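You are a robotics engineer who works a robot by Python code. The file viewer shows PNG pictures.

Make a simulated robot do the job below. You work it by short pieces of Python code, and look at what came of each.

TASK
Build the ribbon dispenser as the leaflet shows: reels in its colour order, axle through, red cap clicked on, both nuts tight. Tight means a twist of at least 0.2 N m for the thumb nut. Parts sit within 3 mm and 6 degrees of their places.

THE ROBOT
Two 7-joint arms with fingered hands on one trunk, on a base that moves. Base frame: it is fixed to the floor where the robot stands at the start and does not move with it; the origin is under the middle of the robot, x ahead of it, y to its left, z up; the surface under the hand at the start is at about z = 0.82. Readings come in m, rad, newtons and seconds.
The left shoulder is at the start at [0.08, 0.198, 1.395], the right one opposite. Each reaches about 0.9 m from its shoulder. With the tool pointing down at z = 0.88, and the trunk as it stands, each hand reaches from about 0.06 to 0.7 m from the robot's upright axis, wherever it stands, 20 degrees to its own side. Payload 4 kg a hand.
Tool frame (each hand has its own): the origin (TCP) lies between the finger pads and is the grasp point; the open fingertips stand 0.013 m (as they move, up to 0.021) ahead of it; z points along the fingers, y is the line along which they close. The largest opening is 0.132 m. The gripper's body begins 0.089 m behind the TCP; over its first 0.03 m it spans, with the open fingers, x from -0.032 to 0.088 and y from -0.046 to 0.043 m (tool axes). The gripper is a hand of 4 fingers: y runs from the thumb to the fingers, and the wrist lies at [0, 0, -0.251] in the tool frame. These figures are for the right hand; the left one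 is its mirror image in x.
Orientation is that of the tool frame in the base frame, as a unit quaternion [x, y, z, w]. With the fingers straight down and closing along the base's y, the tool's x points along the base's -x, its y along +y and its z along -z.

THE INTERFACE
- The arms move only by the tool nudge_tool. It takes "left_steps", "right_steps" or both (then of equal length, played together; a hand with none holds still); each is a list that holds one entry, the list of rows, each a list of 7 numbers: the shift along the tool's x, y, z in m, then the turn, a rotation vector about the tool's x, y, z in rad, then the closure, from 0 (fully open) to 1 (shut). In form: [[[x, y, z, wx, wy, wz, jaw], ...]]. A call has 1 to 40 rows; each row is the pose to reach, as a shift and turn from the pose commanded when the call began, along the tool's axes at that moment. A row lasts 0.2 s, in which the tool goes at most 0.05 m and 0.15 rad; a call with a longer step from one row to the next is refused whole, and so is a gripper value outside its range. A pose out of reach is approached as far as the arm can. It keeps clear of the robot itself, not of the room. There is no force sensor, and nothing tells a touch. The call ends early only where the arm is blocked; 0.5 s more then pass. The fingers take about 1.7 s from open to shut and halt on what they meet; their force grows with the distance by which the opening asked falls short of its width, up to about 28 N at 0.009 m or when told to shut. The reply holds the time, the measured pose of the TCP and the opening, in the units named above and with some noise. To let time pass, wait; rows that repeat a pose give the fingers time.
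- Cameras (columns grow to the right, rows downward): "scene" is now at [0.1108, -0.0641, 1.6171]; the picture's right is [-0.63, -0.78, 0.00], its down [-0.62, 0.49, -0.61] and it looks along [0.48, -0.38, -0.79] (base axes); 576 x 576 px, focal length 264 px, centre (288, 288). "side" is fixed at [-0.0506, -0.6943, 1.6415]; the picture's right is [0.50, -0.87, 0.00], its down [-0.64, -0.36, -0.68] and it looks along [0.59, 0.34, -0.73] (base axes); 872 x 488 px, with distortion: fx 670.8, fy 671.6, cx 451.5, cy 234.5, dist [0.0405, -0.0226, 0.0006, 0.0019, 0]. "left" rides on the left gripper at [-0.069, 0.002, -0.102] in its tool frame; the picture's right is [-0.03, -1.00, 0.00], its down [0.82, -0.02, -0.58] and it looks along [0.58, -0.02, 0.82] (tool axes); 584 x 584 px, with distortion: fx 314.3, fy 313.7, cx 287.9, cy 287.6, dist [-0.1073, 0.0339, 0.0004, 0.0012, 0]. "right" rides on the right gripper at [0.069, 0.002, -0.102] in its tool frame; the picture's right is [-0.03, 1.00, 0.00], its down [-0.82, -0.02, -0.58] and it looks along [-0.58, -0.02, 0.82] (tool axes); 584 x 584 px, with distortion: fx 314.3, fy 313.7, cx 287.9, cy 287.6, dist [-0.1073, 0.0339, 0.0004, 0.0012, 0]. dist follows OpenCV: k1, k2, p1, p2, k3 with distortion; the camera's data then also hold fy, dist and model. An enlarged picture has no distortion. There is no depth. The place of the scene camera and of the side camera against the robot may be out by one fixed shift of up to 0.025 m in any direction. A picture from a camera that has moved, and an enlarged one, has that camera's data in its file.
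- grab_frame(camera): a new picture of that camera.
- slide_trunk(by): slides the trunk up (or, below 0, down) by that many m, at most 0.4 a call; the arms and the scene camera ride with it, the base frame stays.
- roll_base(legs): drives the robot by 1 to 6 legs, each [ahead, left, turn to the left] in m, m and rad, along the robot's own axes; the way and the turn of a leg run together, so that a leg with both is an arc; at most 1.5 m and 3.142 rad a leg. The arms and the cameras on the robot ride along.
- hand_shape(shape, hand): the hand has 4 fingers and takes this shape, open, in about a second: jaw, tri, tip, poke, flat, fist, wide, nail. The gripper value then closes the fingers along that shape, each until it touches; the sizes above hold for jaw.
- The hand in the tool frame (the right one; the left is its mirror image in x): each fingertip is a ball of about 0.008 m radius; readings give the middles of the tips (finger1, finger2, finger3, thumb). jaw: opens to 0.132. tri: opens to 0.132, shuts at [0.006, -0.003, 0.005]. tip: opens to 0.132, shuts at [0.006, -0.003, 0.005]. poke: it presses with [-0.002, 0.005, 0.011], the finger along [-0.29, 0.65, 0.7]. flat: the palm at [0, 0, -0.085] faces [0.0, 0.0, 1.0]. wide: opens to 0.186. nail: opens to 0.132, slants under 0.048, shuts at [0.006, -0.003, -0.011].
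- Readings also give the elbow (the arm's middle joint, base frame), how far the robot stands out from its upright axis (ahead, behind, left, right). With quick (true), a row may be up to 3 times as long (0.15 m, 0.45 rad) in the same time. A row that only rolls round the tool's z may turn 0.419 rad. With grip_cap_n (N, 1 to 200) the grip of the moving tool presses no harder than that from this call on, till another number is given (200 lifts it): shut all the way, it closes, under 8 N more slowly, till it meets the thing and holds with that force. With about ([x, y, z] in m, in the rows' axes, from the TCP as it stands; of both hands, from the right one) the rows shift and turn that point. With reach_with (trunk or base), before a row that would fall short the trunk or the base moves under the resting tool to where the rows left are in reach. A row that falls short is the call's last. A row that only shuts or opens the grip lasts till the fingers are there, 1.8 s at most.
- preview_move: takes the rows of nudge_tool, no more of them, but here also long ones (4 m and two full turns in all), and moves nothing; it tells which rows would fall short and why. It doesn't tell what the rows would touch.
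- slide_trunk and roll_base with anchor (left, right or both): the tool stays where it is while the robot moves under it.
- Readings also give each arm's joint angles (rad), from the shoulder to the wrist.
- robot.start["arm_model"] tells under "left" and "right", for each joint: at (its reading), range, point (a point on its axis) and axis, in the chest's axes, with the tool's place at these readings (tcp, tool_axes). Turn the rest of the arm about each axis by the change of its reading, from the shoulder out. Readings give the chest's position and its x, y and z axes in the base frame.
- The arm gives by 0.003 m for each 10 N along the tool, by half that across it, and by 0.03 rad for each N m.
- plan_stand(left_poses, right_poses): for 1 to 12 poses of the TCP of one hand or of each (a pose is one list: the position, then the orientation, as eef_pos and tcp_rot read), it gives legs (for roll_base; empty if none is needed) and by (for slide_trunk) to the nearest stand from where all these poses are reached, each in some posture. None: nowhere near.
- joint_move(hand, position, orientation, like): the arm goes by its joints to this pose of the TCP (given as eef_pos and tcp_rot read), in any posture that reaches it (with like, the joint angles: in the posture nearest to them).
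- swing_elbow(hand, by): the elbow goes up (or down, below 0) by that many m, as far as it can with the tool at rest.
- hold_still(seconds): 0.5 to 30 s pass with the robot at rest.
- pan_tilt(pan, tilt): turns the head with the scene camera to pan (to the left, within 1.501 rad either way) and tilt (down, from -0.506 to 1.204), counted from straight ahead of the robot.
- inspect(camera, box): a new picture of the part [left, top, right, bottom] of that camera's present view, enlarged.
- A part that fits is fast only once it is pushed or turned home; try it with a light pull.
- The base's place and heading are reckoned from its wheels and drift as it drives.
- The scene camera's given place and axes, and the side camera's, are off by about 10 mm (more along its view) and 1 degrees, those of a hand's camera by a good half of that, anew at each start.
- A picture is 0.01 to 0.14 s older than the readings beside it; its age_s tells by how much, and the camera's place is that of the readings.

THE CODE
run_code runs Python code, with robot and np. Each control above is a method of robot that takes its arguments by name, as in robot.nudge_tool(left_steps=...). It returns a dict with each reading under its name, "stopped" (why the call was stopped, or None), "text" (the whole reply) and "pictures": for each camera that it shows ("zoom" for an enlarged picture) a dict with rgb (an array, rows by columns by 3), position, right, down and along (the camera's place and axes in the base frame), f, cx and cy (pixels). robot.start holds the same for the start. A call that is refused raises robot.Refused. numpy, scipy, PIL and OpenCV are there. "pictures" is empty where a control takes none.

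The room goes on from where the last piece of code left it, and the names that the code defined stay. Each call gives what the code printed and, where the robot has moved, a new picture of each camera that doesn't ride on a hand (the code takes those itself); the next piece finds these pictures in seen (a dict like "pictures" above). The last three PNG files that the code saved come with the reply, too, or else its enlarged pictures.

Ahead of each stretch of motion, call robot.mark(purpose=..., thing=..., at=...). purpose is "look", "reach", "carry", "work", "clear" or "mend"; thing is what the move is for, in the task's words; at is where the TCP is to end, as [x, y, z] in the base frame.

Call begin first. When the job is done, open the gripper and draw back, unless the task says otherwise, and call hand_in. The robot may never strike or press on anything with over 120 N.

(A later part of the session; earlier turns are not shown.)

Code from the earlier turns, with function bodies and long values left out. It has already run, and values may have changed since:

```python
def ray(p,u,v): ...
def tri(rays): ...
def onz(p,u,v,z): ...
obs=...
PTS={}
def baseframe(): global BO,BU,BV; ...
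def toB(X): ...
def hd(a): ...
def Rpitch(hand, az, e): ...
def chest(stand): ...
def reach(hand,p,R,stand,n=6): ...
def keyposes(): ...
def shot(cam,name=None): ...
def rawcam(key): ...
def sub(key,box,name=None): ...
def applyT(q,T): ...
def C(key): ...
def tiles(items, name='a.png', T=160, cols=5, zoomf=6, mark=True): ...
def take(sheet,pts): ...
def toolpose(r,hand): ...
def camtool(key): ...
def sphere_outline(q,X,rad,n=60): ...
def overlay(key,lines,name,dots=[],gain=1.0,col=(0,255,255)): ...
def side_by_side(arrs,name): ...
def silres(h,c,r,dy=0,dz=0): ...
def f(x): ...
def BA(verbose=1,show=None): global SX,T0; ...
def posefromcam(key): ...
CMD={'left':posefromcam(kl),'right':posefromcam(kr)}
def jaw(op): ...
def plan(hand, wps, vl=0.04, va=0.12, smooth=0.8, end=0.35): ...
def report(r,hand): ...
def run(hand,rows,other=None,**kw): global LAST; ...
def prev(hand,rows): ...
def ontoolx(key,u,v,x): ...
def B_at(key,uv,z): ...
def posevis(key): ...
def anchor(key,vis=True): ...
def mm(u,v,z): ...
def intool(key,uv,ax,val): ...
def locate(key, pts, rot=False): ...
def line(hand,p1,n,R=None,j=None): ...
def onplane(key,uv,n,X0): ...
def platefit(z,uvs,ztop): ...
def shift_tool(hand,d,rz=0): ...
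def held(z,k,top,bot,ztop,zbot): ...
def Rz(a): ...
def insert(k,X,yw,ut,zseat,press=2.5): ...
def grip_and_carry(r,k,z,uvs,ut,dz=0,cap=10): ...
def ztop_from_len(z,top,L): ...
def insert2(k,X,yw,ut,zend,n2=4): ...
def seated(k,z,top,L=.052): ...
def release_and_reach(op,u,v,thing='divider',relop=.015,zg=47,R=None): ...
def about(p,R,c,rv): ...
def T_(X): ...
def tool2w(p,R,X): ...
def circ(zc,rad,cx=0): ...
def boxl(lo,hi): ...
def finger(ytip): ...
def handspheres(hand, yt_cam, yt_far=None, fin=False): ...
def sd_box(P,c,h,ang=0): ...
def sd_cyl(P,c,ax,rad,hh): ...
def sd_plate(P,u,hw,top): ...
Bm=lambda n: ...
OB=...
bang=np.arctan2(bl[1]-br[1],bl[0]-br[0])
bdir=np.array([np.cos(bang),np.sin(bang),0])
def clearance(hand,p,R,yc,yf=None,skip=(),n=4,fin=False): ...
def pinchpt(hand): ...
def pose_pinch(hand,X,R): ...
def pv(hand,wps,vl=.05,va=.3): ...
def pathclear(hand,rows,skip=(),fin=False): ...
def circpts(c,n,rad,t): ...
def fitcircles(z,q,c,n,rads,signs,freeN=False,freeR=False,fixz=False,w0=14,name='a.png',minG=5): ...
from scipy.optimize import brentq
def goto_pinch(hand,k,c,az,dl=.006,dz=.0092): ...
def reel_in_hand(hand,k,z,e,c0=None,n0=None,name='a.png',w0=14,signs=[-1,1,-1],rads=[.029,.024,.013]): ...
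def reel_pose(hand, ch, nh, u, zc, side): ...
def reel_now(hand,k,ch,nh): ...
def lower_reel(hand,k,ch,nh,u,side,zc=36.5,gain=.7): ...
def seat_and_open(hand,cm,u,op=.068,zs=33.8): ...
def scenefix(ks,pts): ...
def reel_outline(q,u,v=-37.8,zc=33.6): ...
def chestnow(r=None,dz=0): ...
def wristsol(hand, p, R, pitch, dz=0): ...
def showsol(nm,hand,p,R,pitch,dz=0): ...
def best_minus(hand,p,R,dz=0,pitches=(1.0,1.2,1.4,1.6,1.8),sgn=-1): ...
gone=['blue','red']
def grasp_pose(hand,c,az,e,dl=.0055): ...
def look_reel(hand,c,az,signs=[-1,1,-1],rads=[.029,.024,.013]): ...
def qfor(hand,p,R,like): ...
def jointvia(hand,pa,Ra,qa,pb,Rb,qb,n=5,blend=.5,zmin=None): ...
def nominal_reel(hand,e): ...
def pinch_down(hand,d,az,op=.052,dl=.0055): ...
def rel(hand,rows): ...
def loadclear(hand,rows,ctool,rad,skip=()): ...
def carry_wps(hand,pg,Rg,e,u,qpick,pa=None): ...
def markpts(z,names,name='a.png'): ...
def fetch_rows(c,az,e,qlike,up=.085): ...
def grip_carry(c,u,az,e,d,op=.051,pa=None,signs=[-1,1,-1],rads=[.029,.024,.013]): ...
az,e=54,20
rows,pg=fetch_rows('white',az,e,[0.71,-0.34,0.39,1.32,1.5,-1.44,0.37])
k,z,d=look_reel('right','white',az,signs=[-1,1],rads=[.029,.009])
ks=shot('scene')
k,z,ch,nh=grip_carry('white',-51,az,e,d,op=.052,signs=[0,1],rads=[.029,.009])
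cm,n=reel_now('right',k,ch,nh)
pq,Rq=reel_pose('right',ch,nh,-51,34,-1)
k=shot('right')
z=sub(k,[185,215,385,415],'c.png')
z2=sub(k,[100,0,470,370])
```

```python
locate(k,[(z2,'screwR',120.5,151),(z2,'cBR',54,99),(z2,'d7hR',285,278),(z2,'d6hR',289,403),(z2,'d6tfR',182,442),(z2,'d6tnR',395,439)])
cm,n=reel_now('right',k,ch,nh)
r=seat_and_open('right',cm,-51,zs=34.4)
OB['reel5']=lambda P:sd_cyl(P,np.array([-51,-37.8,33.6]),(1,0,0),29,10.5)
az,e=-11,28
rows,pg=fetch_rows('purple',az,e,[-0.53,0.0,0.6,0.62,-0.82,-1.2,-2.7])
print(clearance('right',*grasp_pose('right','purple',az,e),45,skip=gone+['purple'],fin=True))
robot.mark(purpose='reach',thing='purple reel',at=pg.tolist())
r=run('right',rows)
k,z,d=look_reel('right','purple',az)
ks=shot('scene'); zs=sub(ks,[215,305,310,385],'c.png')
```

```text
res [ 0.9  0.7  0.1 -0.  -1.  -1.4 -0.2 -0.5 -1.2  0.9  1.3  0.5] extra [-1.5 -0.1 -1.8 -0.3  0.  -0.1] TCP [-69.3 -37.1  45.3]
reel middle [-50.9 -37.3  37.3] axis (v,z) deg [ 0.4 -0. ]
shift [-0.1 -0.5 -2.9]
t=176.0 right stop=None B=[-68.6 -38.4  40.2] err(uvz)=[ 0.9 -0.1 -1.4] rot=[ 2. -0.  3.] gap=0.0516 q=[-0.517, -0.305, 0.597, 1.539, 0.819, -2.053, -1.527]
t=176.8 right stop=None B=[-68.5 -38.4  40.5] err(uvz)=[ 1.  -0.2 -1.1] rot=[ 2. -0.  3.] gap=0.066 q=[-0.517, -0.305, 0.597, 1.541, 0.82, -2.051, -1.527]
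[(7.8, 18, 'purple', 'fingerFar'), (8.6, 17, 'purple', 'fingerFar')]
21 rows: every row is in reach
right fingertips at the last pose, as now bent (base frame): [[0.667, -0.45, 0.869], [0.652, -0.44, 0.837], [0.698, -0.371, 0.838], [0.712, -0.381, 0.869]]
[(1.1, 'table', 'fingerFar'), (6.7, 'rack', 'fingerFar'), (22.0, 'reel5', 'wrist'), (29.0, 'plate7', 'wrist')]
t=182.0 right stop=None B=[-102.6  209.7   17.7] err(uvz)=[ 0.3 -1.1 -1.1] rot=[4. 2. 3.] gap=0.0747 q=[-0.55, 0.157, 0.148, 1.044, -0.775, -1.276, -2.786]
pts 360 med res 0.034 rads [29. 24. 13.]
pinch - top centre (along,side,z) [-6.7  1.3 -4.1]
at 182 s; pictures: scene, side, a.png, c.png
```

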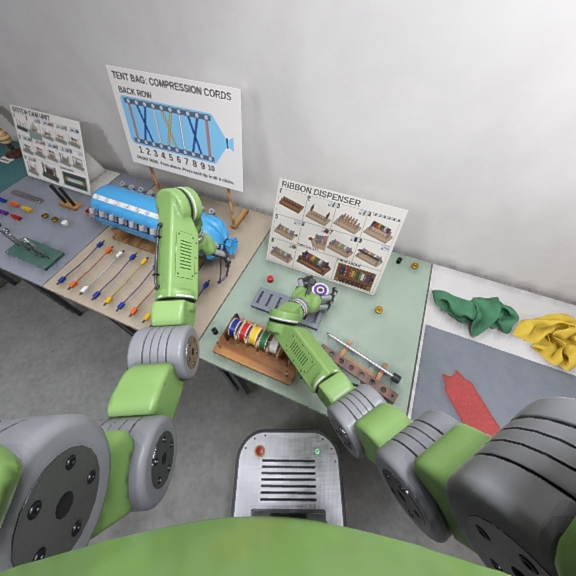

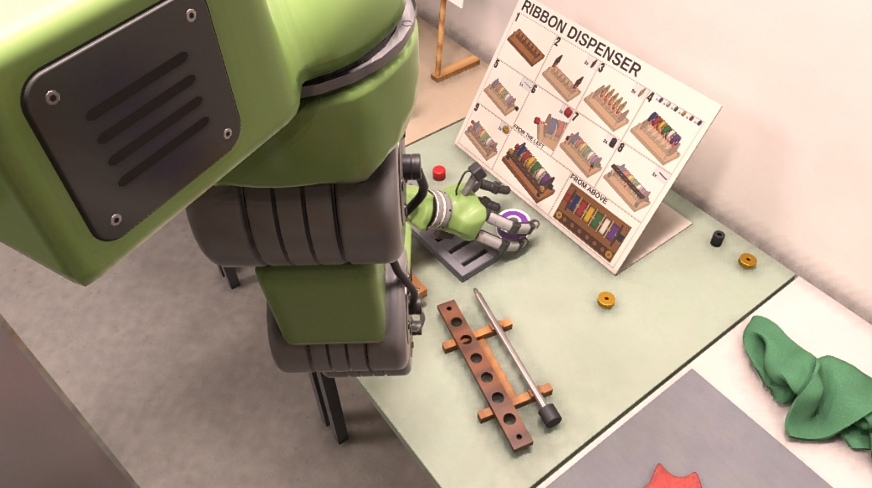

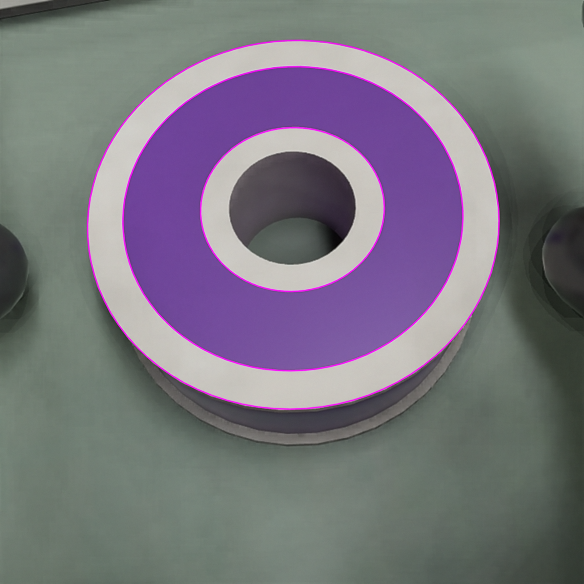

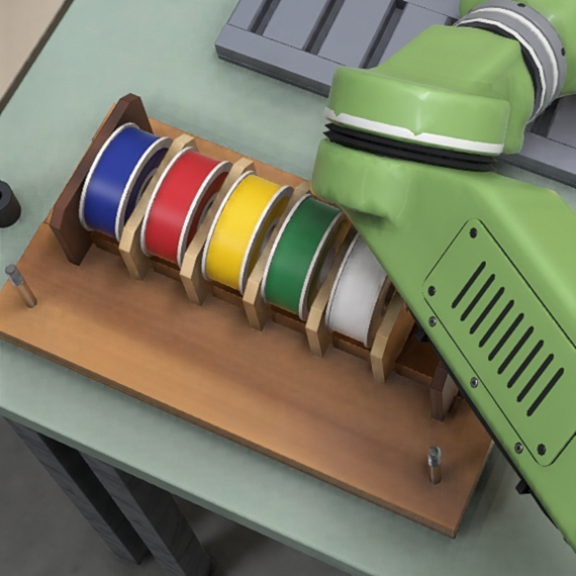

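```python
k,z,ch,nh=grip_carry('purple',-85,az,e,d,op=.052)
z2=sub(k,[120,0,450,330])
markpts(z2,['screwR','cBR','cFR','studR','d7hR','d6hR'])
```

```text
t=183.8 right stop=None B=[-103.3  211.6   12.3] err(uvz)=[ 1.  -0.2 -0.3] rot=[4. 2. 3.] gap=0.0483 q=[-0.545, 0.169, 0.136, 1.023, -0.791, -1.26, -2.772]
[[0.0182, 0.0262, 0.0037], [-0.0175, 0.0349, 0.0051], [-0.0175, -0.0349, 0.0053], [0.018, -0.0289, 0.0033]]
pts 350 med res 0.033 rads [29. 24. 13.]
top centre (tool) [-6.7774  0.0681  4.9826] normal [ 0.8821 -0.0004 -0.4711] e 28.10481720967878 roll -0.02144476939237793
[(23.7, 16, 'plate7', 'fingerCam'), (30.6, 15, 'plate7', 'fingerCam')] [(7.5, 16, 'plate7'), (14.8, 15, 'plate7'), (15.0, 16, 'reel5')]
21 rows: every row is in reach
right fingertips at the last pose, as now bent (base frame): [[0.417, -0.314, 0.925], [0.424, -0.281, 0.94], [0.489, -0.308, 0.939], [0.474, -0.337, 0.924]]
t=188.4 right stop=None B=[-105.   -36.9   98.2] err(uvz)=[-2.   0.9 -0.7] rot=[ 1. -2.  6.] gap=0.0521 q=[-0.309, -0.59, 0.77, 1.74, 0.986, -1.988, -1.717]
pts 301 med res 0.038 rads [29. 24. 13.]
top centre (tool) [-6.6327 -0.1918  6.4694] normal [ 0.9118  0.0007 -0.4107] e 24.24832633590653 roll 0.04055772835964599
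screwR 157.0 179.8; cBR 104.2 141.1; cFR 599.9 127.2; studR 545.7 297.8; d7hR 289.3 295.8; d6hR 292.9 382.1;
at 188 s; pictures: scene, side, b.png, a.png
```

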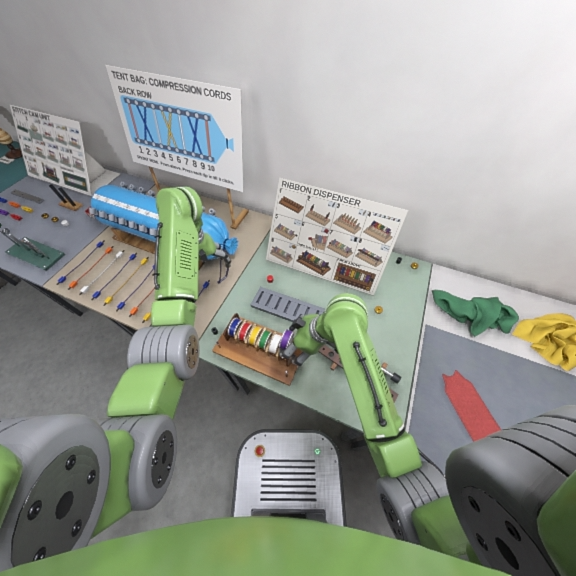

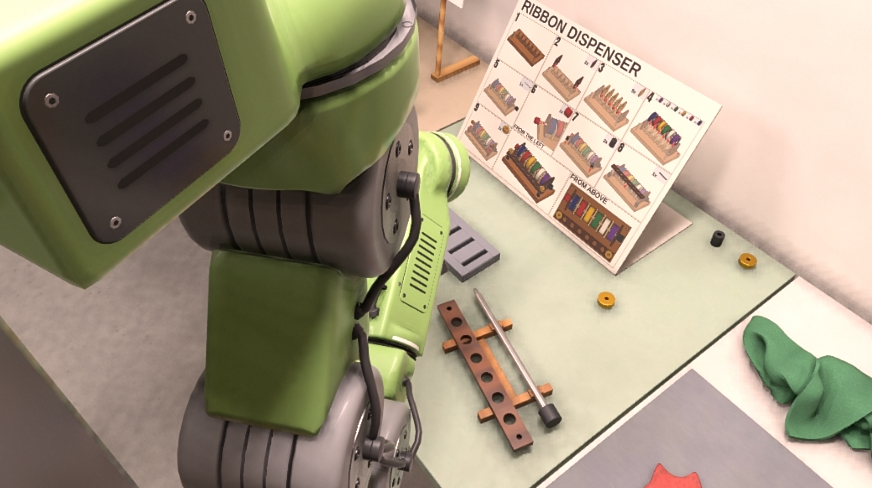

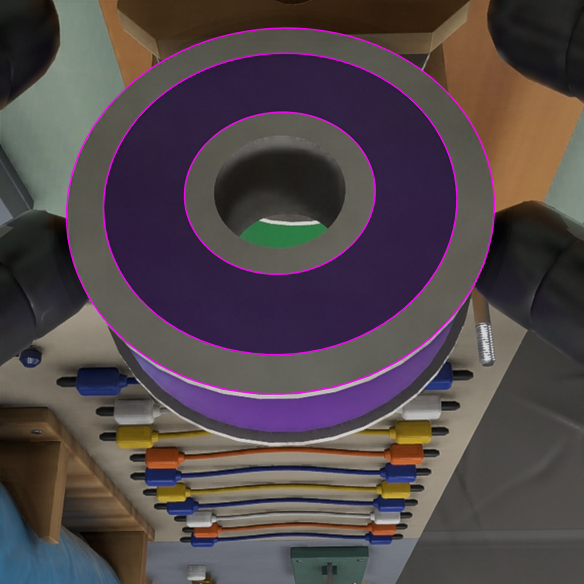

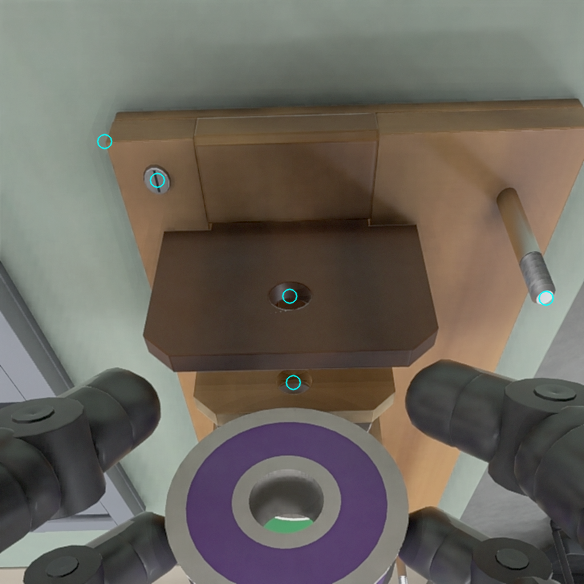

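```python
obs['screwR'].append((z2,157.5,179.5)); obs['studR'].append((z2,545,297)); obs['cBR'].append((z2,105,141)); obs['studL'].append((z,487,361))
BA(1,show=['screwR','studR','studL'])
cm,n=reel_now('right',k,ch,nh)
print('hole7',toB(onplane(z2,(289.5,296),BU,mm(-105,0,0)))*1000,[np.round(toB(onplane(z2,uv,BU,mm(-105,0,0)))*1000,1) for uv in [(267,296),(312,295)]])
pq,Rq=reel_pose('right',ch,nh,-85,34,-1); print(clearance('right',pq,Rq,33.3,35))
r=lower_reel('right',k,ch,nh,-85,-1,zc=36.5,gain=.7)
k=shot('right'); z=sub(k,[185,215,385,415],'c.png')
z2=sub(k,[100,40,470,410])
markpts(z2,['screwR','cBR','studR','d7hR'])
```

```text
rms 0.6659008074707586 T0 [-0.0022 -0.      0.0014] SX [ 8.1335 -0.0825 -0.0584]
  big p7tn D4 side0 [ 2.3874 -3.7739]
  big p5tf D4 side0 [-4.1716  1.098 ]
  big rackBR D4 side0 [ 0.8382 -2.8684]
left [ 1.1  1.7 -0.1  1.4  2.8 -8.7] sd [0.4 0.6 0.7 1.5 1.1 1.3]
right [ 3.1  2.3 11.   1.3 -3.8 -0.4] sd [0.4 0.5 0.8 1.2 1.2 1.4]
BO [ 0.5243 -0.2313  0.8381] 66.96626048066304
screwR [ 0.4774 -0.3417  0.839 ] [-119.9    0.     0.9] [0.4 0.4 0.7]
studL [ 0.4725 -0.0878  0.8842] [ 111.8 -103.8   46.2] [0.5 0.6 0.8]
studR [ 0.3849 -0.2939  0.8844] [-112.1 -103.8   46.3] [0.5 0.4 0.8]
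reel middle [-85.1 -36.6  96. ] axis (v,z) deg [ 0.3 -0.8]
hole7 [-105.      -37.862    34.2775] [array([-105. ,  -31.5,   34. ]), array([-105. ,  -44.2,   34.1])]
[(-0.7, 'plate7', 'fingerFar'), (6.2, 'plate6', 'fingerFar'), (12.6, 'stud-1', 'fingerCam'), (15.3, 'wedge6-1', 'fingerFar')]
6 rows: every row is in reach
right fingertips at the last pose, as now bent (base frame): [[0.412, -0.311, 0.865], [0.425, -0.281, 0.88], [0.487, -0.308, 0.88], [0.474, -0.338, 0.865]]
t=189.8 right stop=None B=[-102.9  -38.4   39.8] err(uvz)=[ 1.4 -0.4  0.1] rot=[ 1.  2. -2.] gap=0.0517 q=[-0.325, -0.539, 0.63, 1.669, 0.866, -1.77, -1.855]
screwR 136.5 214.2; cBR 73.3 178.4; studR 589.9 369.4; d7hR 286.6 349.0;
at 190 s; pictures: scene, side, c.png, a.png
```

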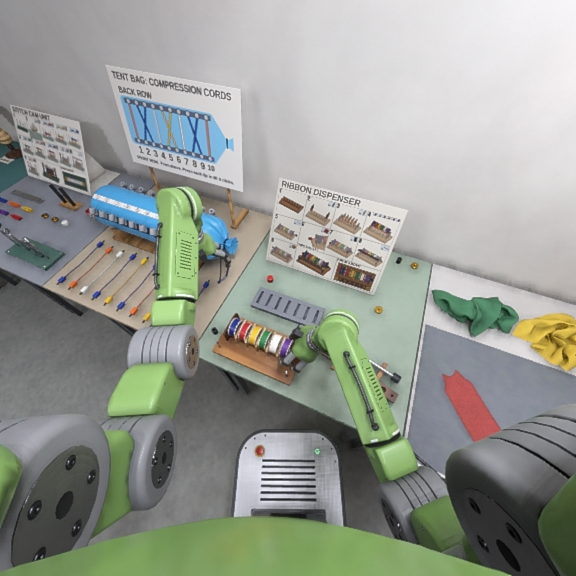

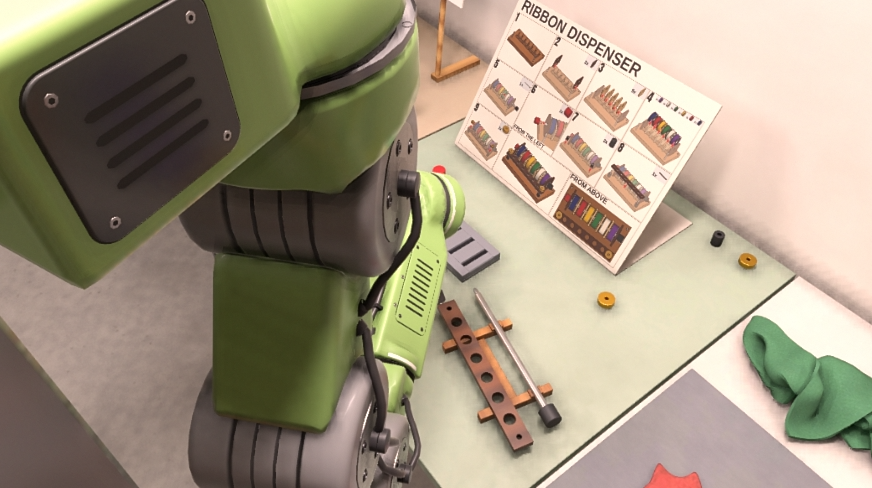

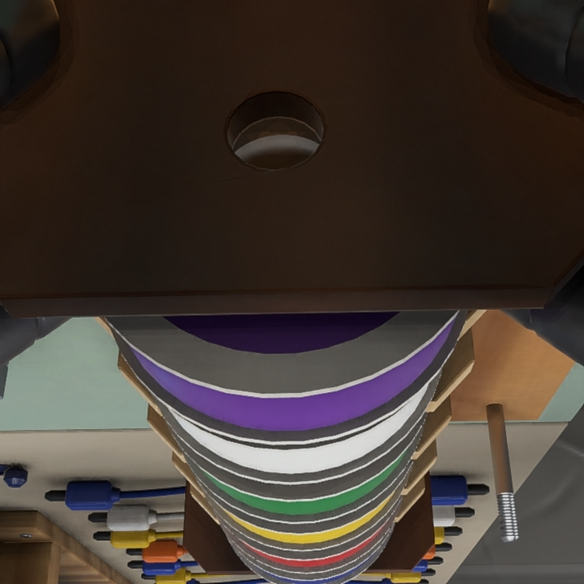

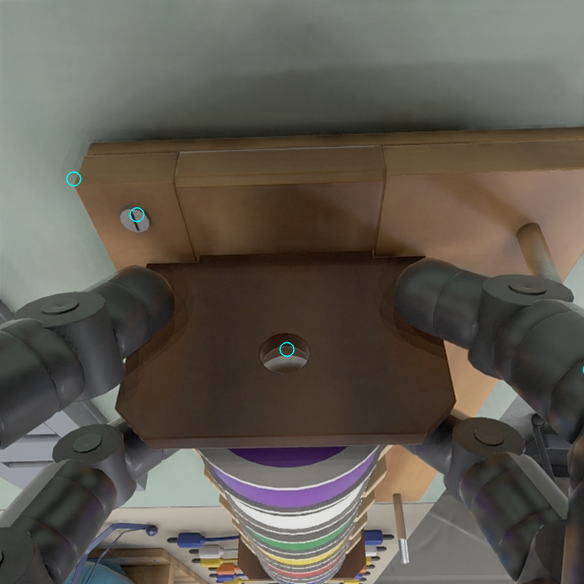

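```python
locate(k,[(z2,'screwR',135,220),(z2,'cBR',73,184),(z2,'d7hR',285,353),(z,'studL',510,538)])
cm,n=reel_now('right',k,ch,nh)
r=seat_and_open('right',cm,-85,zs=34.3)
OB['reel6']=lambda P:sd_cyl(P,np.array([-85,-37.8,33.6]),(1,0,0),29,10.5)
at_=Bm('axtip'); axaz=90-np.degrees(bang)
g=at_-bdir*164; print(g)
Rax=Rpitch('right',axaz+180,90); pax=mm(g[0],g[1],g[2]+5)
print(clearance('right',pax,Rax,20,skip=gone+['axle','stand']))
p,R=CMD['right']
rows=plan('right',[(p+[0,0,.03],R,None,.4),(p+[0,0,.065],R,None),(pax+[0,0,.085],Rax,jaw(.04)),(pax+[0,0,.035],Rax,jaw(.026),.6)])
print(pathclear('right',rows[2:],skip=gone)); pr_=prev('right',rows); assert 'every row' in pr_['text']
robot.mark(purpose='reach',thing='axle',at=pax.tolist())
r=run('right',rows)
k=shot('right','a.png')
ks=shot('scene'); zs=sub(ks,[215,305,310,385],'c.png')
```

```text
res [ 0.6 -0.8  0.2  0.3 -1.2 -0.5  0.7  1. ] extra [ 0.6 -0.8 -1.5 -0.9  0.9  0.2] TCP [-103.5  -38.2   39.5]
reel middle [-84.3 -37.9  36.4] axis (v,z) deg [-0.2 -0.3]
shift [-0.7  0.1 -2.1]
t=190.5 right stop=None B=[-103.7  -38.4   37.8] err(uvz)=[ 1.2 -0.5  0.3] rot=[ 1.  2. -2.] gap=0.0517 q=[-0.323, -0.539, 0.627, 1.667, 0.864, -1.765, -1.859]
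t=191.6 right stop=None B=[-103.7  -38.4   37.9] err(uvz)=[ 1.2 -0.5  0.4] rot=[ 1.  2. -2.] gap=0.0672 q=[-0.323, -0.541, 0.627, 1.669, 0.864, -1.765, -1.859]
[-333.6768   30.0029    0.9461]
[(1.6, 'bar', 'fingerCam'), (8.4, 'table', 'fingerCam'), (131.3, 'nut1', 'fingerFar'), (169.1, 'base', 'fingerFar')]
[(20.0, 0, 'plate7', 'fingerCam'), (26.3, 9, 'bar', 'fingerCam')]
12 rows: every row is in reach
right fingertips at the last pose, as now bent (base frame): [[0.376, -0.538, 0.873], [0.398, -0.509, 0.873], [0.465, -0.56, 0.873], [0.443, -0.588, 0.873]]
t=195.2 right stop=None B=[-332.9   28.6   39.5] err(uvz)=[ 0.8 -1.4 -1.4] rot=[-3. -3. -2.] gap=0.0254 q=[0.199, -0.59, 0.756, 1.641, 0.815, -2.262, -1.885]
at 195 s; pictures: scene, side, a.png, c.png
```

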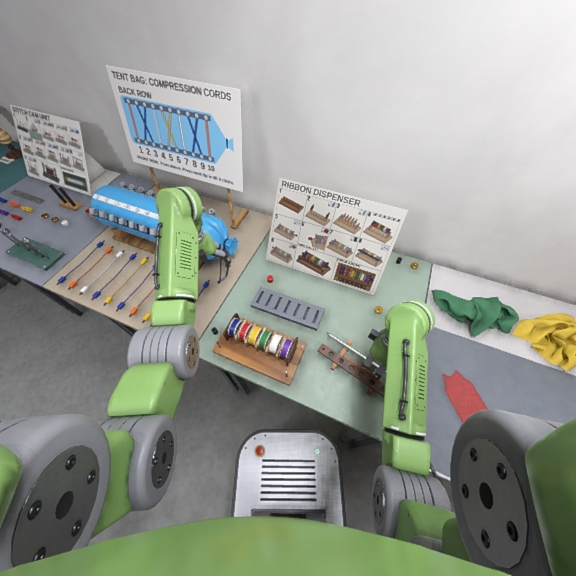

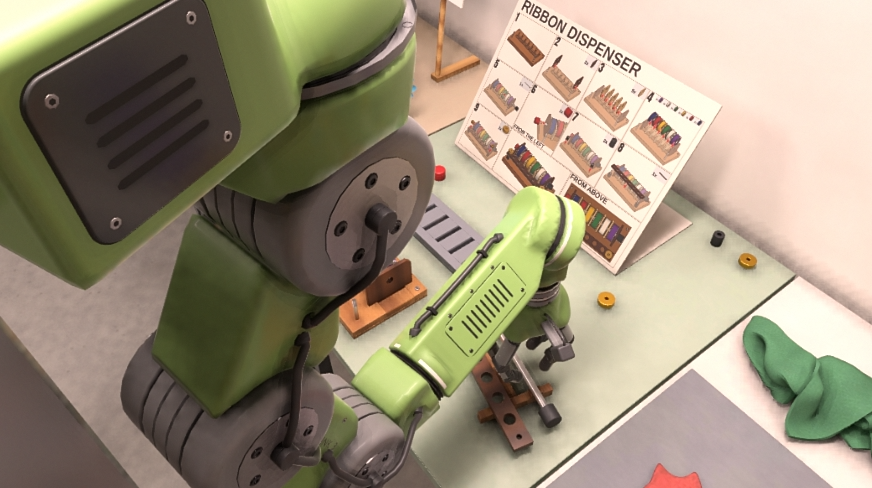

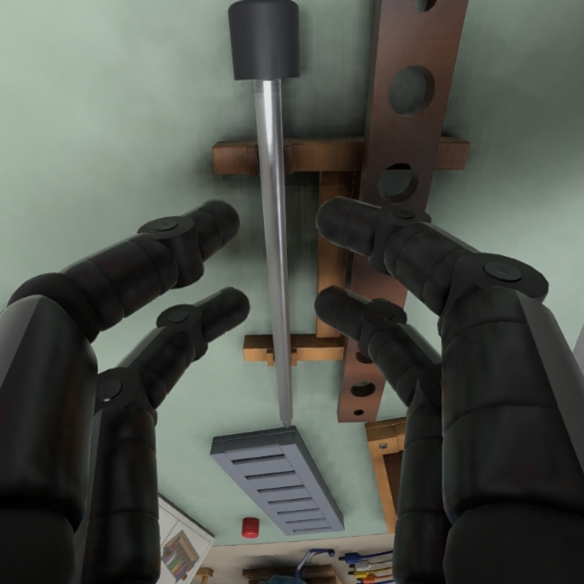

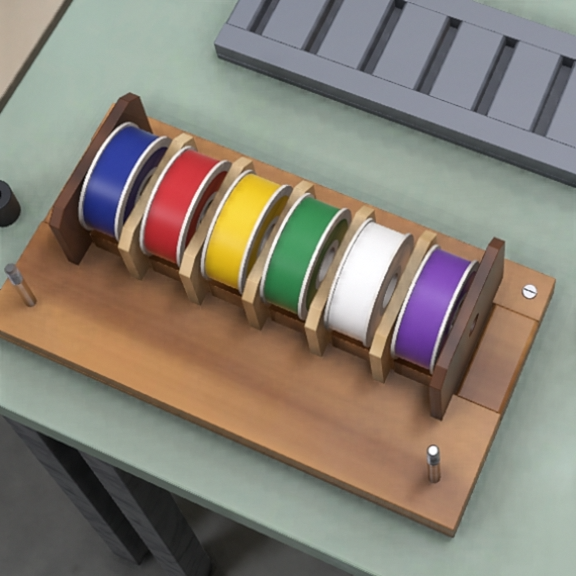

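```python
scenefix(ks,[(zs,PTS['studL'],11,268),(zs,PTS['studR'],433,450.5),(zs,PTS['screwR'],529.5,291.5),(zs,PTS['cBR'],555,279)])
overlay(zs,sum([reel_outline(C(zs),85-34*i) for i in range(6)],[]),'c.png',col=(255,0,255))
za=sub(k,[190,0,370,180],'a.png'); zb=sub(k,[255,320,405,470],'b.png')
```

```text
res [-0.6  0.1  0.4 -0.1 -0.1  0.1  0.4 -0.1]
at 195 s; pictures: c.png, a.png, b.png
```

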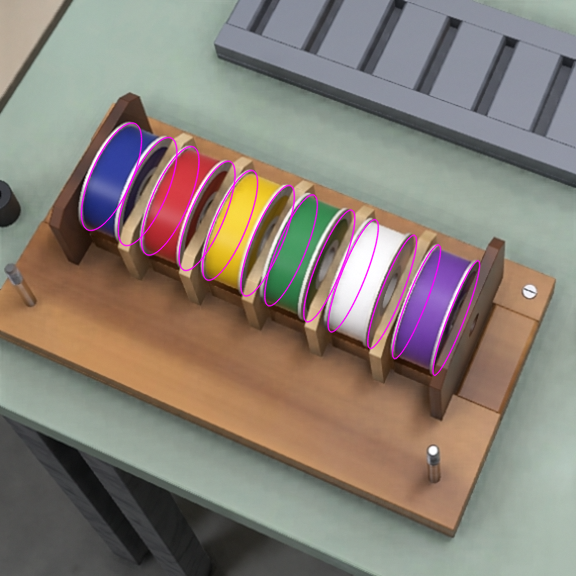

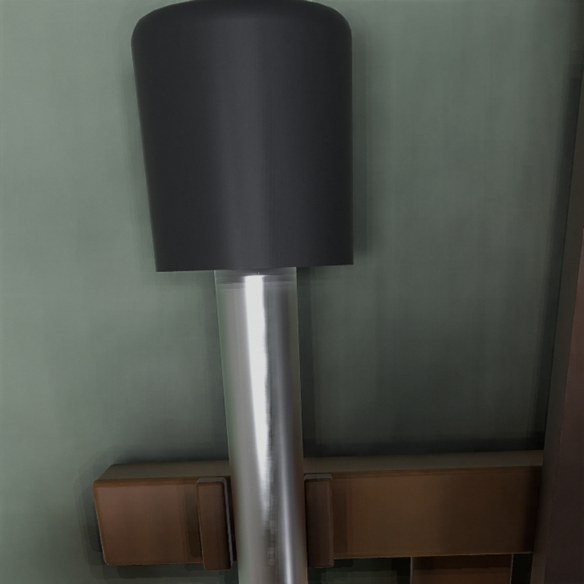

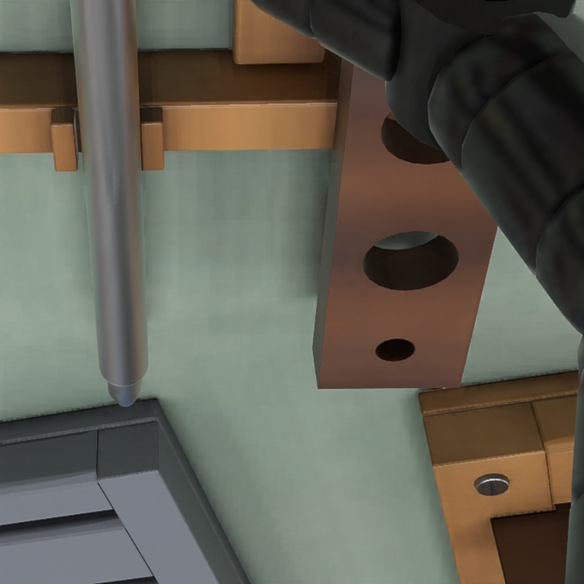

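```python
obs['barL'].append((zb,395,349.5)); obs['bh1'].append((zb,411,261)); obs['screwR'].append((zb,492,484.5))
zc=sub(k,[340,40,500,220],'a.png')
locate(k,[(zb,'barL',395,349.5),(zb,'bh1',411,261),(zb,'screwR',492,484.5)])
def cylaxis(q,a,b,rad):
    # centre of a cylinder's section seen between two silhouette pixels
    o,d1=ray(q,*a); _,d2=ray(q,*b); h=np.arccos(d1@d2)/2; d=(d1+d2)/np.linalg.norm(d1+d2); return o,d,np.sin(h)
o,d,s=cylaxis(C(za),(214,272),(297,269),.005); print('shaft at head if r=5',toB(o+d*.005/s)*1000)
o,d,s=cylaxis(C(za),(157,272),(353,265),.012); print('head if r=12',toB(o+d*.012/s)*1000)
o,d,s=cylaxis(C(zb),(101,372),(148,372),.005); print('shaft at shoulder if r=5',toB(o+d*.005/s)*1000, toB(onz(C(zb),124.5,372,PTS['axtip'][2]))*1000)
print('tip',B_at(zb,(126,403),.001),Bm('axtip'),'head face',B_at(za,(255,268),.001),'head end',B_at(za,(241,22),.001))
print('support',B_at(za,(110,478),-.004),B_at(za,(110,563),-.004),'rail',B_at(zb,(236,62),-.006),B_at(zb,(324,62),-.006))
```

```text
res [-0.1  0.4  0.3 -1.  -0.2  0.6] extra [ 0.2 -0.6 -0.5 -0.3  0.1  0.2] TCP [-332.6   27.9   39.6]
shaft at head if r=5 [-391.9803   16.5127    2.1096]
head if r=12 [-392.2112   16.6522   -0.6322]
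shaft at shoulder if r=5 [-172.1005   70.5618   -6.3682] [-183.4568   67.3178    0.9461]
tip [-172.6   70.     1. ] [-174.3436   68.8478    0.9461] head face [-392.2   16.6    1. ] head end [-413.3   11.4    1. ]
support [-374.5   44.1   -4. ] [-363.7   48.8   -4. ] rail [-255.    28.1   -6. ] [-251.2   13.9   -6. ]
at 195 s; pictures: a.png
```

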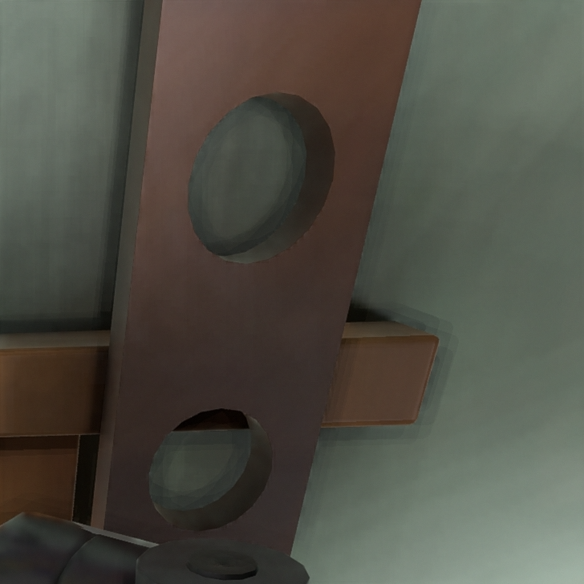

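```python
hf=np.array([-392.2,16.6,0.8]); adir=np.array([218.7,52.7,0]); adir/=np.linalg.norm(adir); axaz=90-np.degrees(np.arctan2(adir[1],adir[0]))
g=hf+66*adir; Rax=Rpitch('right',axaz+180,90)
pvis,Rvis=posevis(k); pc,Rc=CMD['right']; CMD['right']=(pc+.7*(pvis-pc),Rvis)
pax=mm(g[0],g[1],5.5)
rows=plan('right',[(pax+[0,0,.018],Rax,jaw(.021),.4),(pax+[0,0,.004],Rax,jaw(.020),.3)],smooth=.5)
r=run('right',rows)
k=shot('right','b.png'); za=sub(k,[170,0,400,230],'a.png'); zb=sub(k,[215,190,365,340],'c.png')
```

```text
t=196.3 right stop=None B=[-329.3   32.7    8.3] err(uvz)=[-1.2  0.7 -1.2] rot=[ 5.  7. -6.] gap=0.0207 q=[0.195, -0.531, 0.67, 1.585, 0.749, -2.142, -1.957]
at 196 s; pictures: scene, side, b.png, a.png, c.png
```

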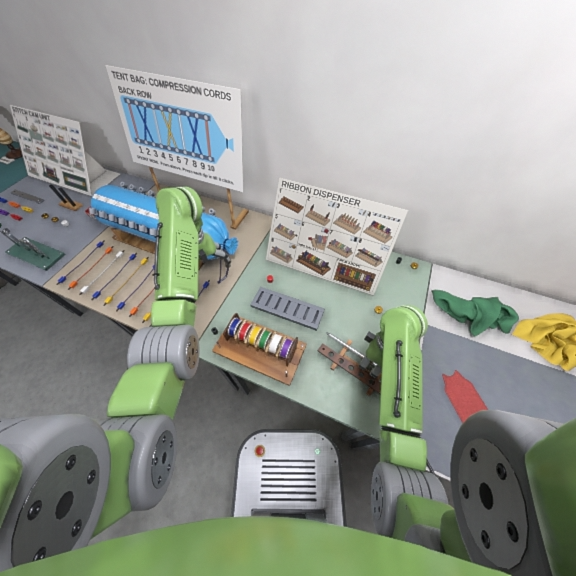

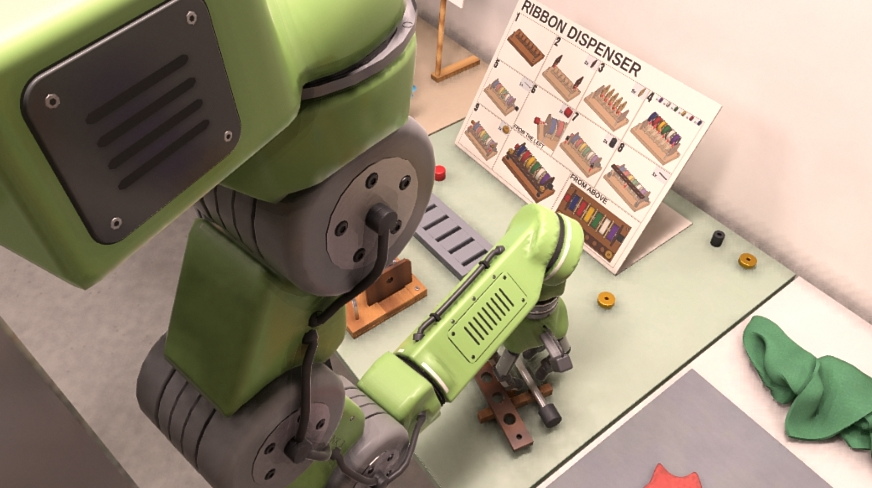

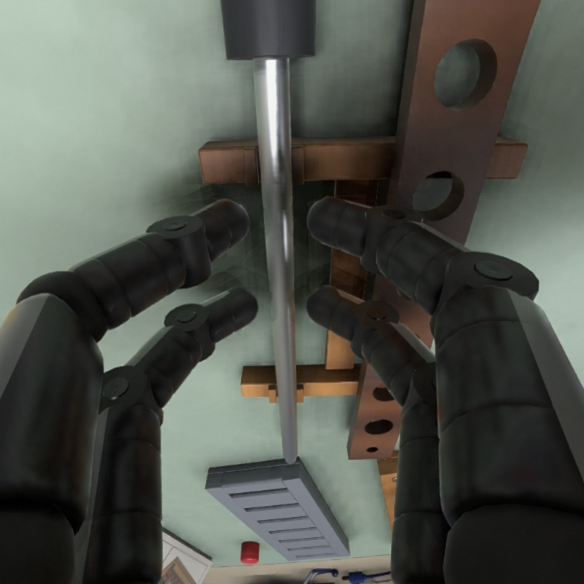

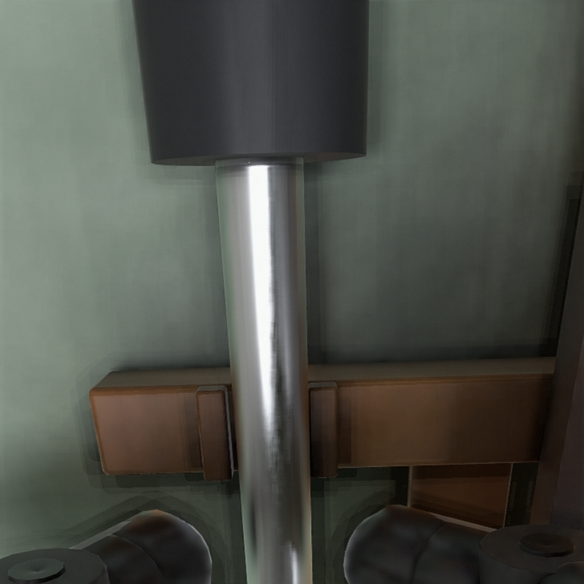

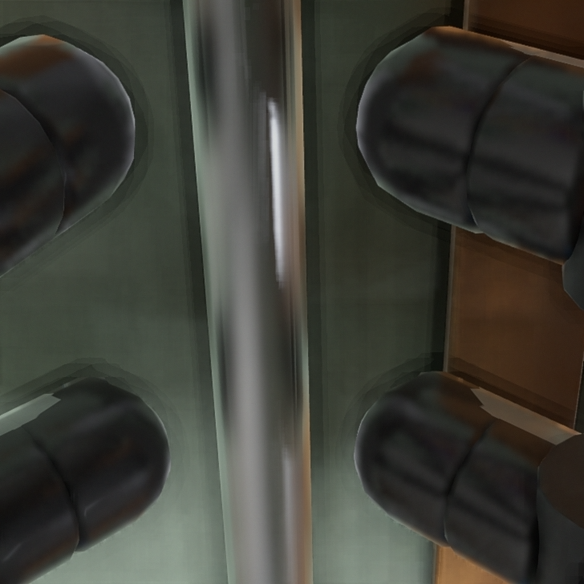

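```python
q=camtool(za)
for a,b,rad in [((216,160),(303,158),.005),((151,163),(367,155),.012)]:
    o,d,s=cylaxis(q,a,b,rad); print((o+d*rad/s)*1000)
print(toB(posefromcam(k)[0])*1000)
p,R=CMD['right']; p=p-[0,0,.003]
r=run('right',[(p,R,jaw(.015)),(p,R,1.0)],grip_cap_n=200); print(r['right_fingertips'])
k=shot('right','b.png'); za=sub(k,[170,0,400,230],'a.png'); zb=sub(k,[242,400,339,497],'c.png')
```

```text
[65.961   0.111   9.8118]
[65.8257  0.2202  6.8587]
[-327.475    31.7954    7.8815]
t=197.5 right stop=None B=[-328.4   32.8    5.5] err(uvz)=[-0.3  0.7 -1. ] rot=[ 5.  7. -6.] gap=0.0135 q=[0.195, -0.531, 0.665, 1.585, 0.742, -2.129, -1.962]
[[0.0179, 0.0093, 0.0034], [-0.0184, 0.0089, 0.0028], [-0.0178, -0.0097, 0.003], [0.0179, -0.0101, 0.0024]]
at 198 s; pictures: scene, side, b.png, a.png, c.png
```

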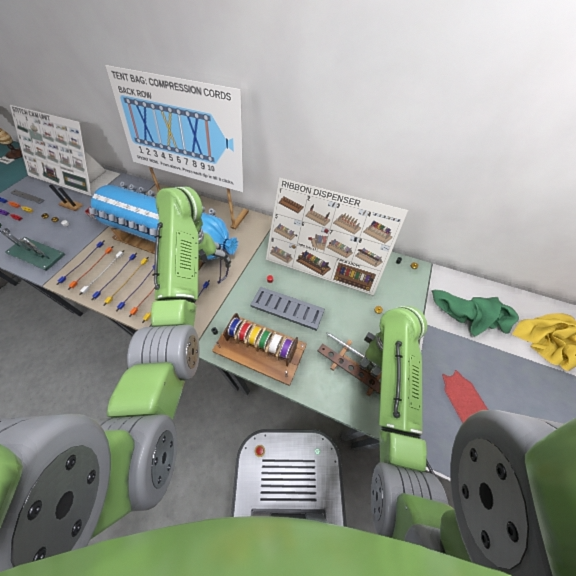

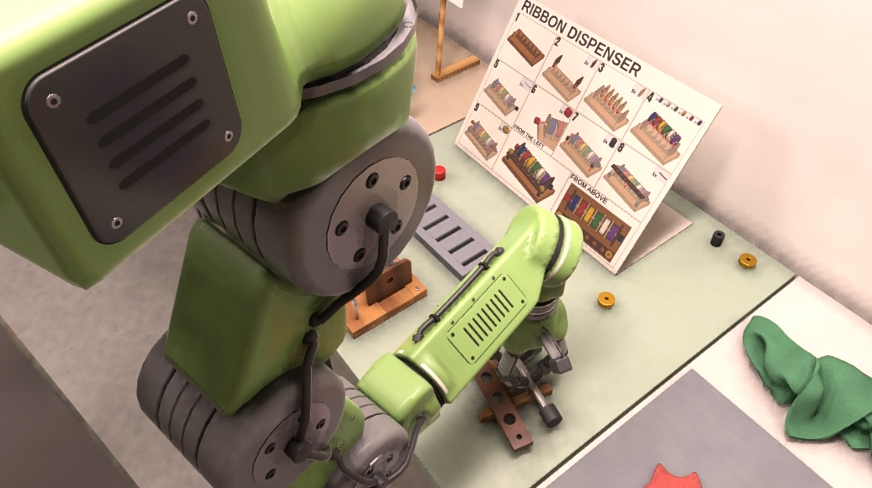

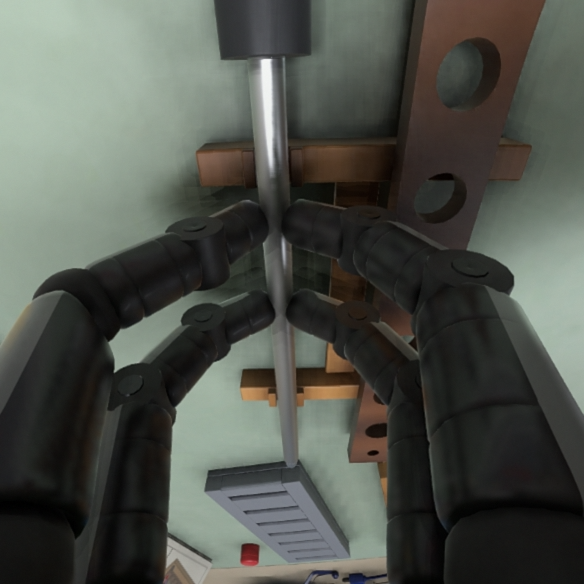

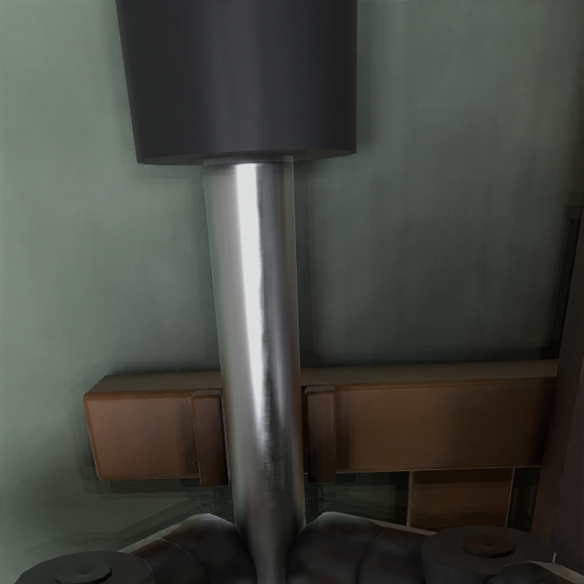

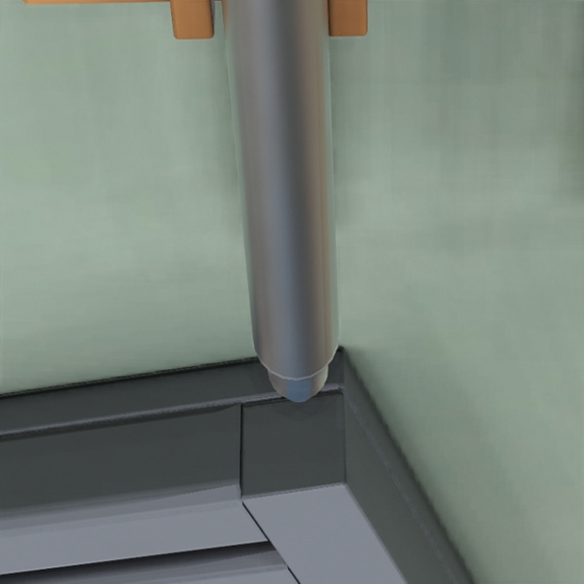

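```python
p,R=CMD['right']; Rins=Rpitch('right',-90,90)
robot.mark(purpose='carry',thing='axle',at=mm(-133,-37.8,37.5).tolist())
rows=plan('right',[(p+[0,0,.015],R,None,.25),(p+[0,0,.045],R,None,.6),(mm(-295,-33,45),Rins,None,.7),(mm(-279,-37.8,38),Rins,None,.4)],va=.08)
pr_=prev('right',rows); assert 'every row' in pr_['text']
r=run('right',rows)
k=shot('right','b.png'); za=sub(k,[170,0,400,230],'a.png'); zb=sub(k,[235,410,345,520],'c.png')
```

```text
8 rows: every row is in reach
right fingertips at the last pose, as now bent (base frame): [[0.365, -0.486, 0.873], [0.379, -0.453, 0.873], [0.397, -0.46, 0.873], [0.383, -0.494, 0.873]]
t=199.5 right stop=None B=[-279.8  -38.2   38.2] err(uvz)=[-0.8 -0.4  0.2] rot=[ 3.  2. -1.] gap=0.0135 q=[-0.087, -0.733, 0.74, 1.778, 0.803, -2.236, -1.855]
at 200 s; pictures: scene, side, b.png, a.png, c.png
```

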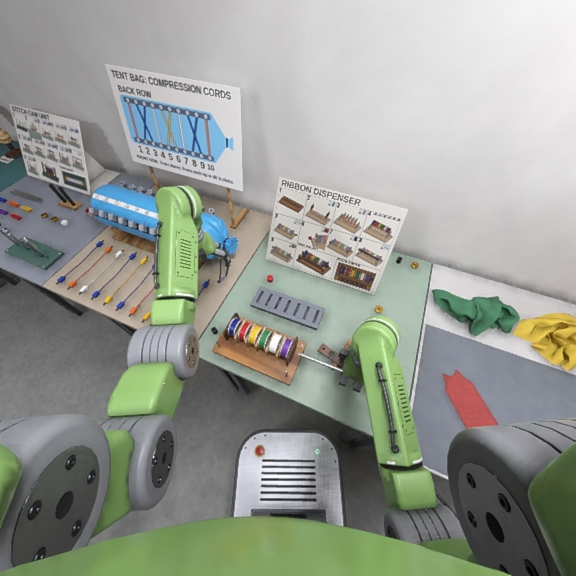

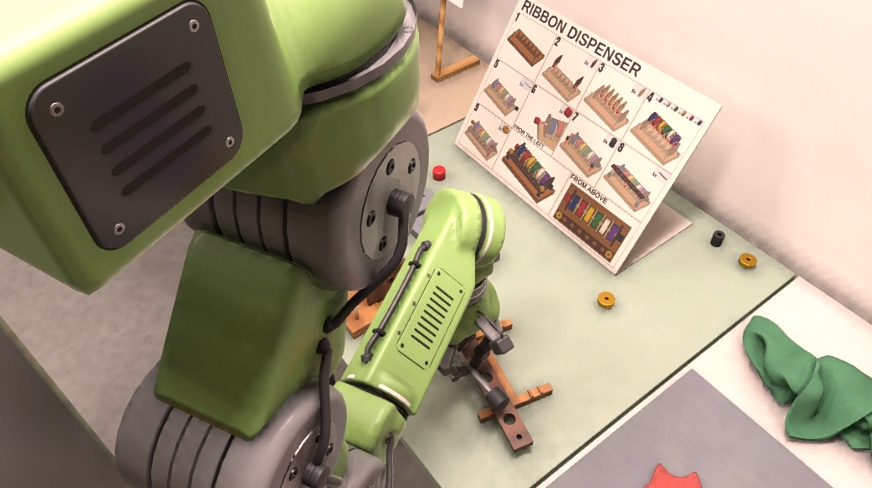

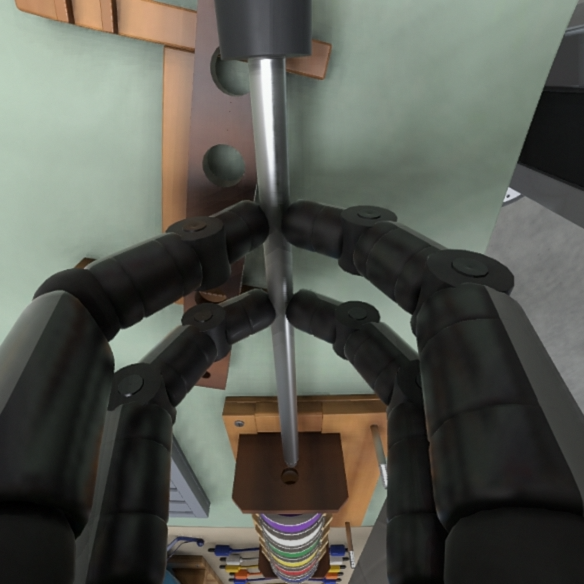

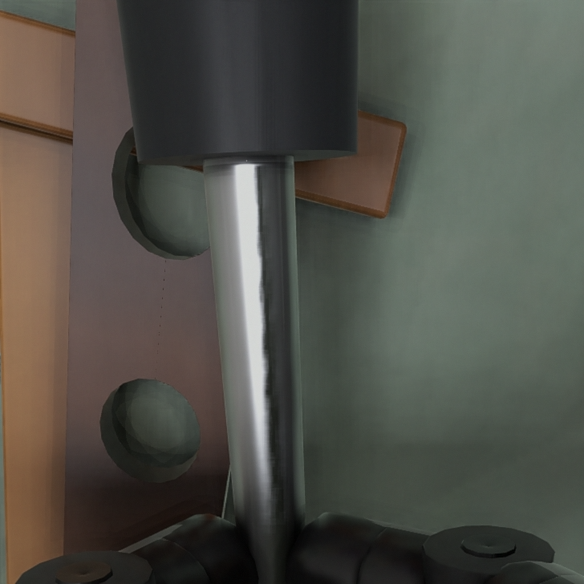

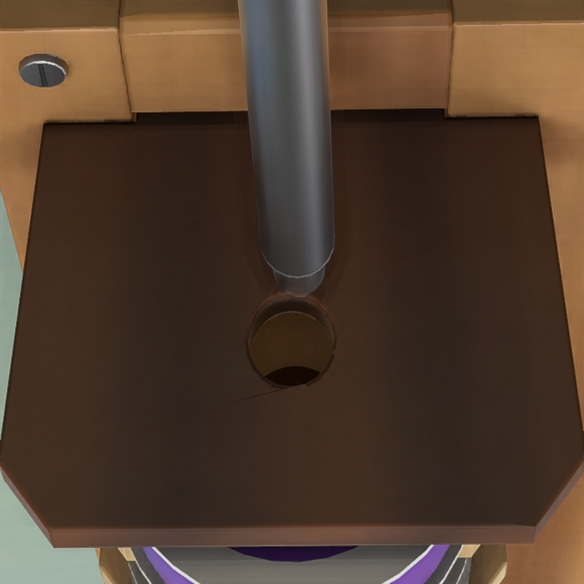

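```python
locate(k,[(zb,'screwR',43.5,70.5),(zb,'d7bfR',43,124),(zb,'d7bnR',539,116)])
print('hole',toB(onplane(zb,(291.5,340),BU,mm(-105,0,0)))*1000)
def axle_line(za,zb,hsil,shpx):
    o,d,s=cylaxis(camtool(za),*hsil,.01188); H=o+d*.01188/s
    o,d=ray(camtool(zb),*shpx); t=brentq(lambda t:np.linalg.norm(o+d*t-H)-.2148,.15,.4); S=o+d*t
    print('head face (tool)',H*1000,'shoulder (tool)',S*1000); return H,S
H,S=axle_line(za,zb,((137,163),(357,153)),(298,247))
p,R=posevis(k); print('B: head',toB(p+R@H)*1000,'shoulder',toB(p+R@S)*1000,'tip',toB(p+R@(H+(S-H)*225/214.8))*1000)
ks=shot('scene'); zs=sub(ks,[280,330,345,395],'a.png')
```

```text
res [ 0.4  4.1 -0.5 -2.6 -0.1 -1.8] extra [-1.1 -1.   1.2  1.1 -1.  -1. ] TCP [-278.2  -38.7   36.9]
hole [-105.      -37.9298   32.9656]
head face (tool) [65.8201 -0.9344  4.0857] shoulder (tool) [-148.9672    0.8994    5.5347]
B: head [-343.9727  -37.8957   32.7144] shoulder [-129.1812  -39.44     31.6014] tip [-118.9816  -39.5133   31.5485]
at 200 s; pictures: a.png
```

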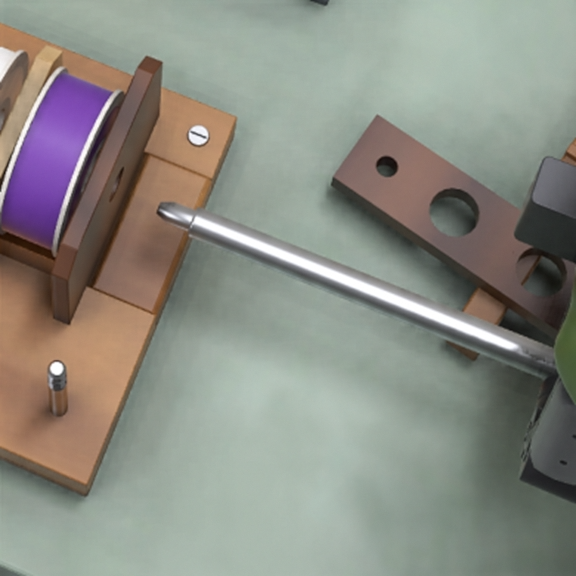

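```python
scenefix(ks,[(zs,PTS['screwR'],198.5,135),(zs,PTS['studR'],56.5,368),(zs,PTS['barL'],386.5,166),(zs,PTS['cBR'],237,118),(zs,PTS['bh1'],454,212)])
for nm,a,b in [('tip',(299,289),(159,208)),('shoulder',(298,247),(196,222)),('hole',(291.5,340),(116.5,182))]:
    X,e_=tri([ray(C(zb),*a),ray(C(zs),*b)]); print(nm,toB(X)*1000,np.round(np.array(e_)*1000,1))
print('scene line at z=32.5',[B_at(zs,uv,.0325).tolist() for uv in [(159,208),(196,222),(400,301),(540,356)]], toB(onplane(zs,(116.5,182),BU,mm(-105,0,0)))*1000)
```

```text
res [-0.6  0.4  0.6  0.1  0.2 -0.1 -1.  -1.2  0.7  0.7]
tip [-120.6447  -39.5915   33.0188] [0.2 0.2]
shoulder [-133.608   -39.6076   33.6725] [0.1 0.1]
hole [-104.5365  -37.5409   32.9217] [0.4 0.4]
scene line at z=32.5 [[-120.6, -39.7, 32.5], [-133.5, -39.3, 32.5], [-203.2, -37.9, 32.5], [-249.5, -37.2, 32.5]] [-105.      -38.4553   36.954 ]
at 200 s; pictures: none, as the robot has not moved
```

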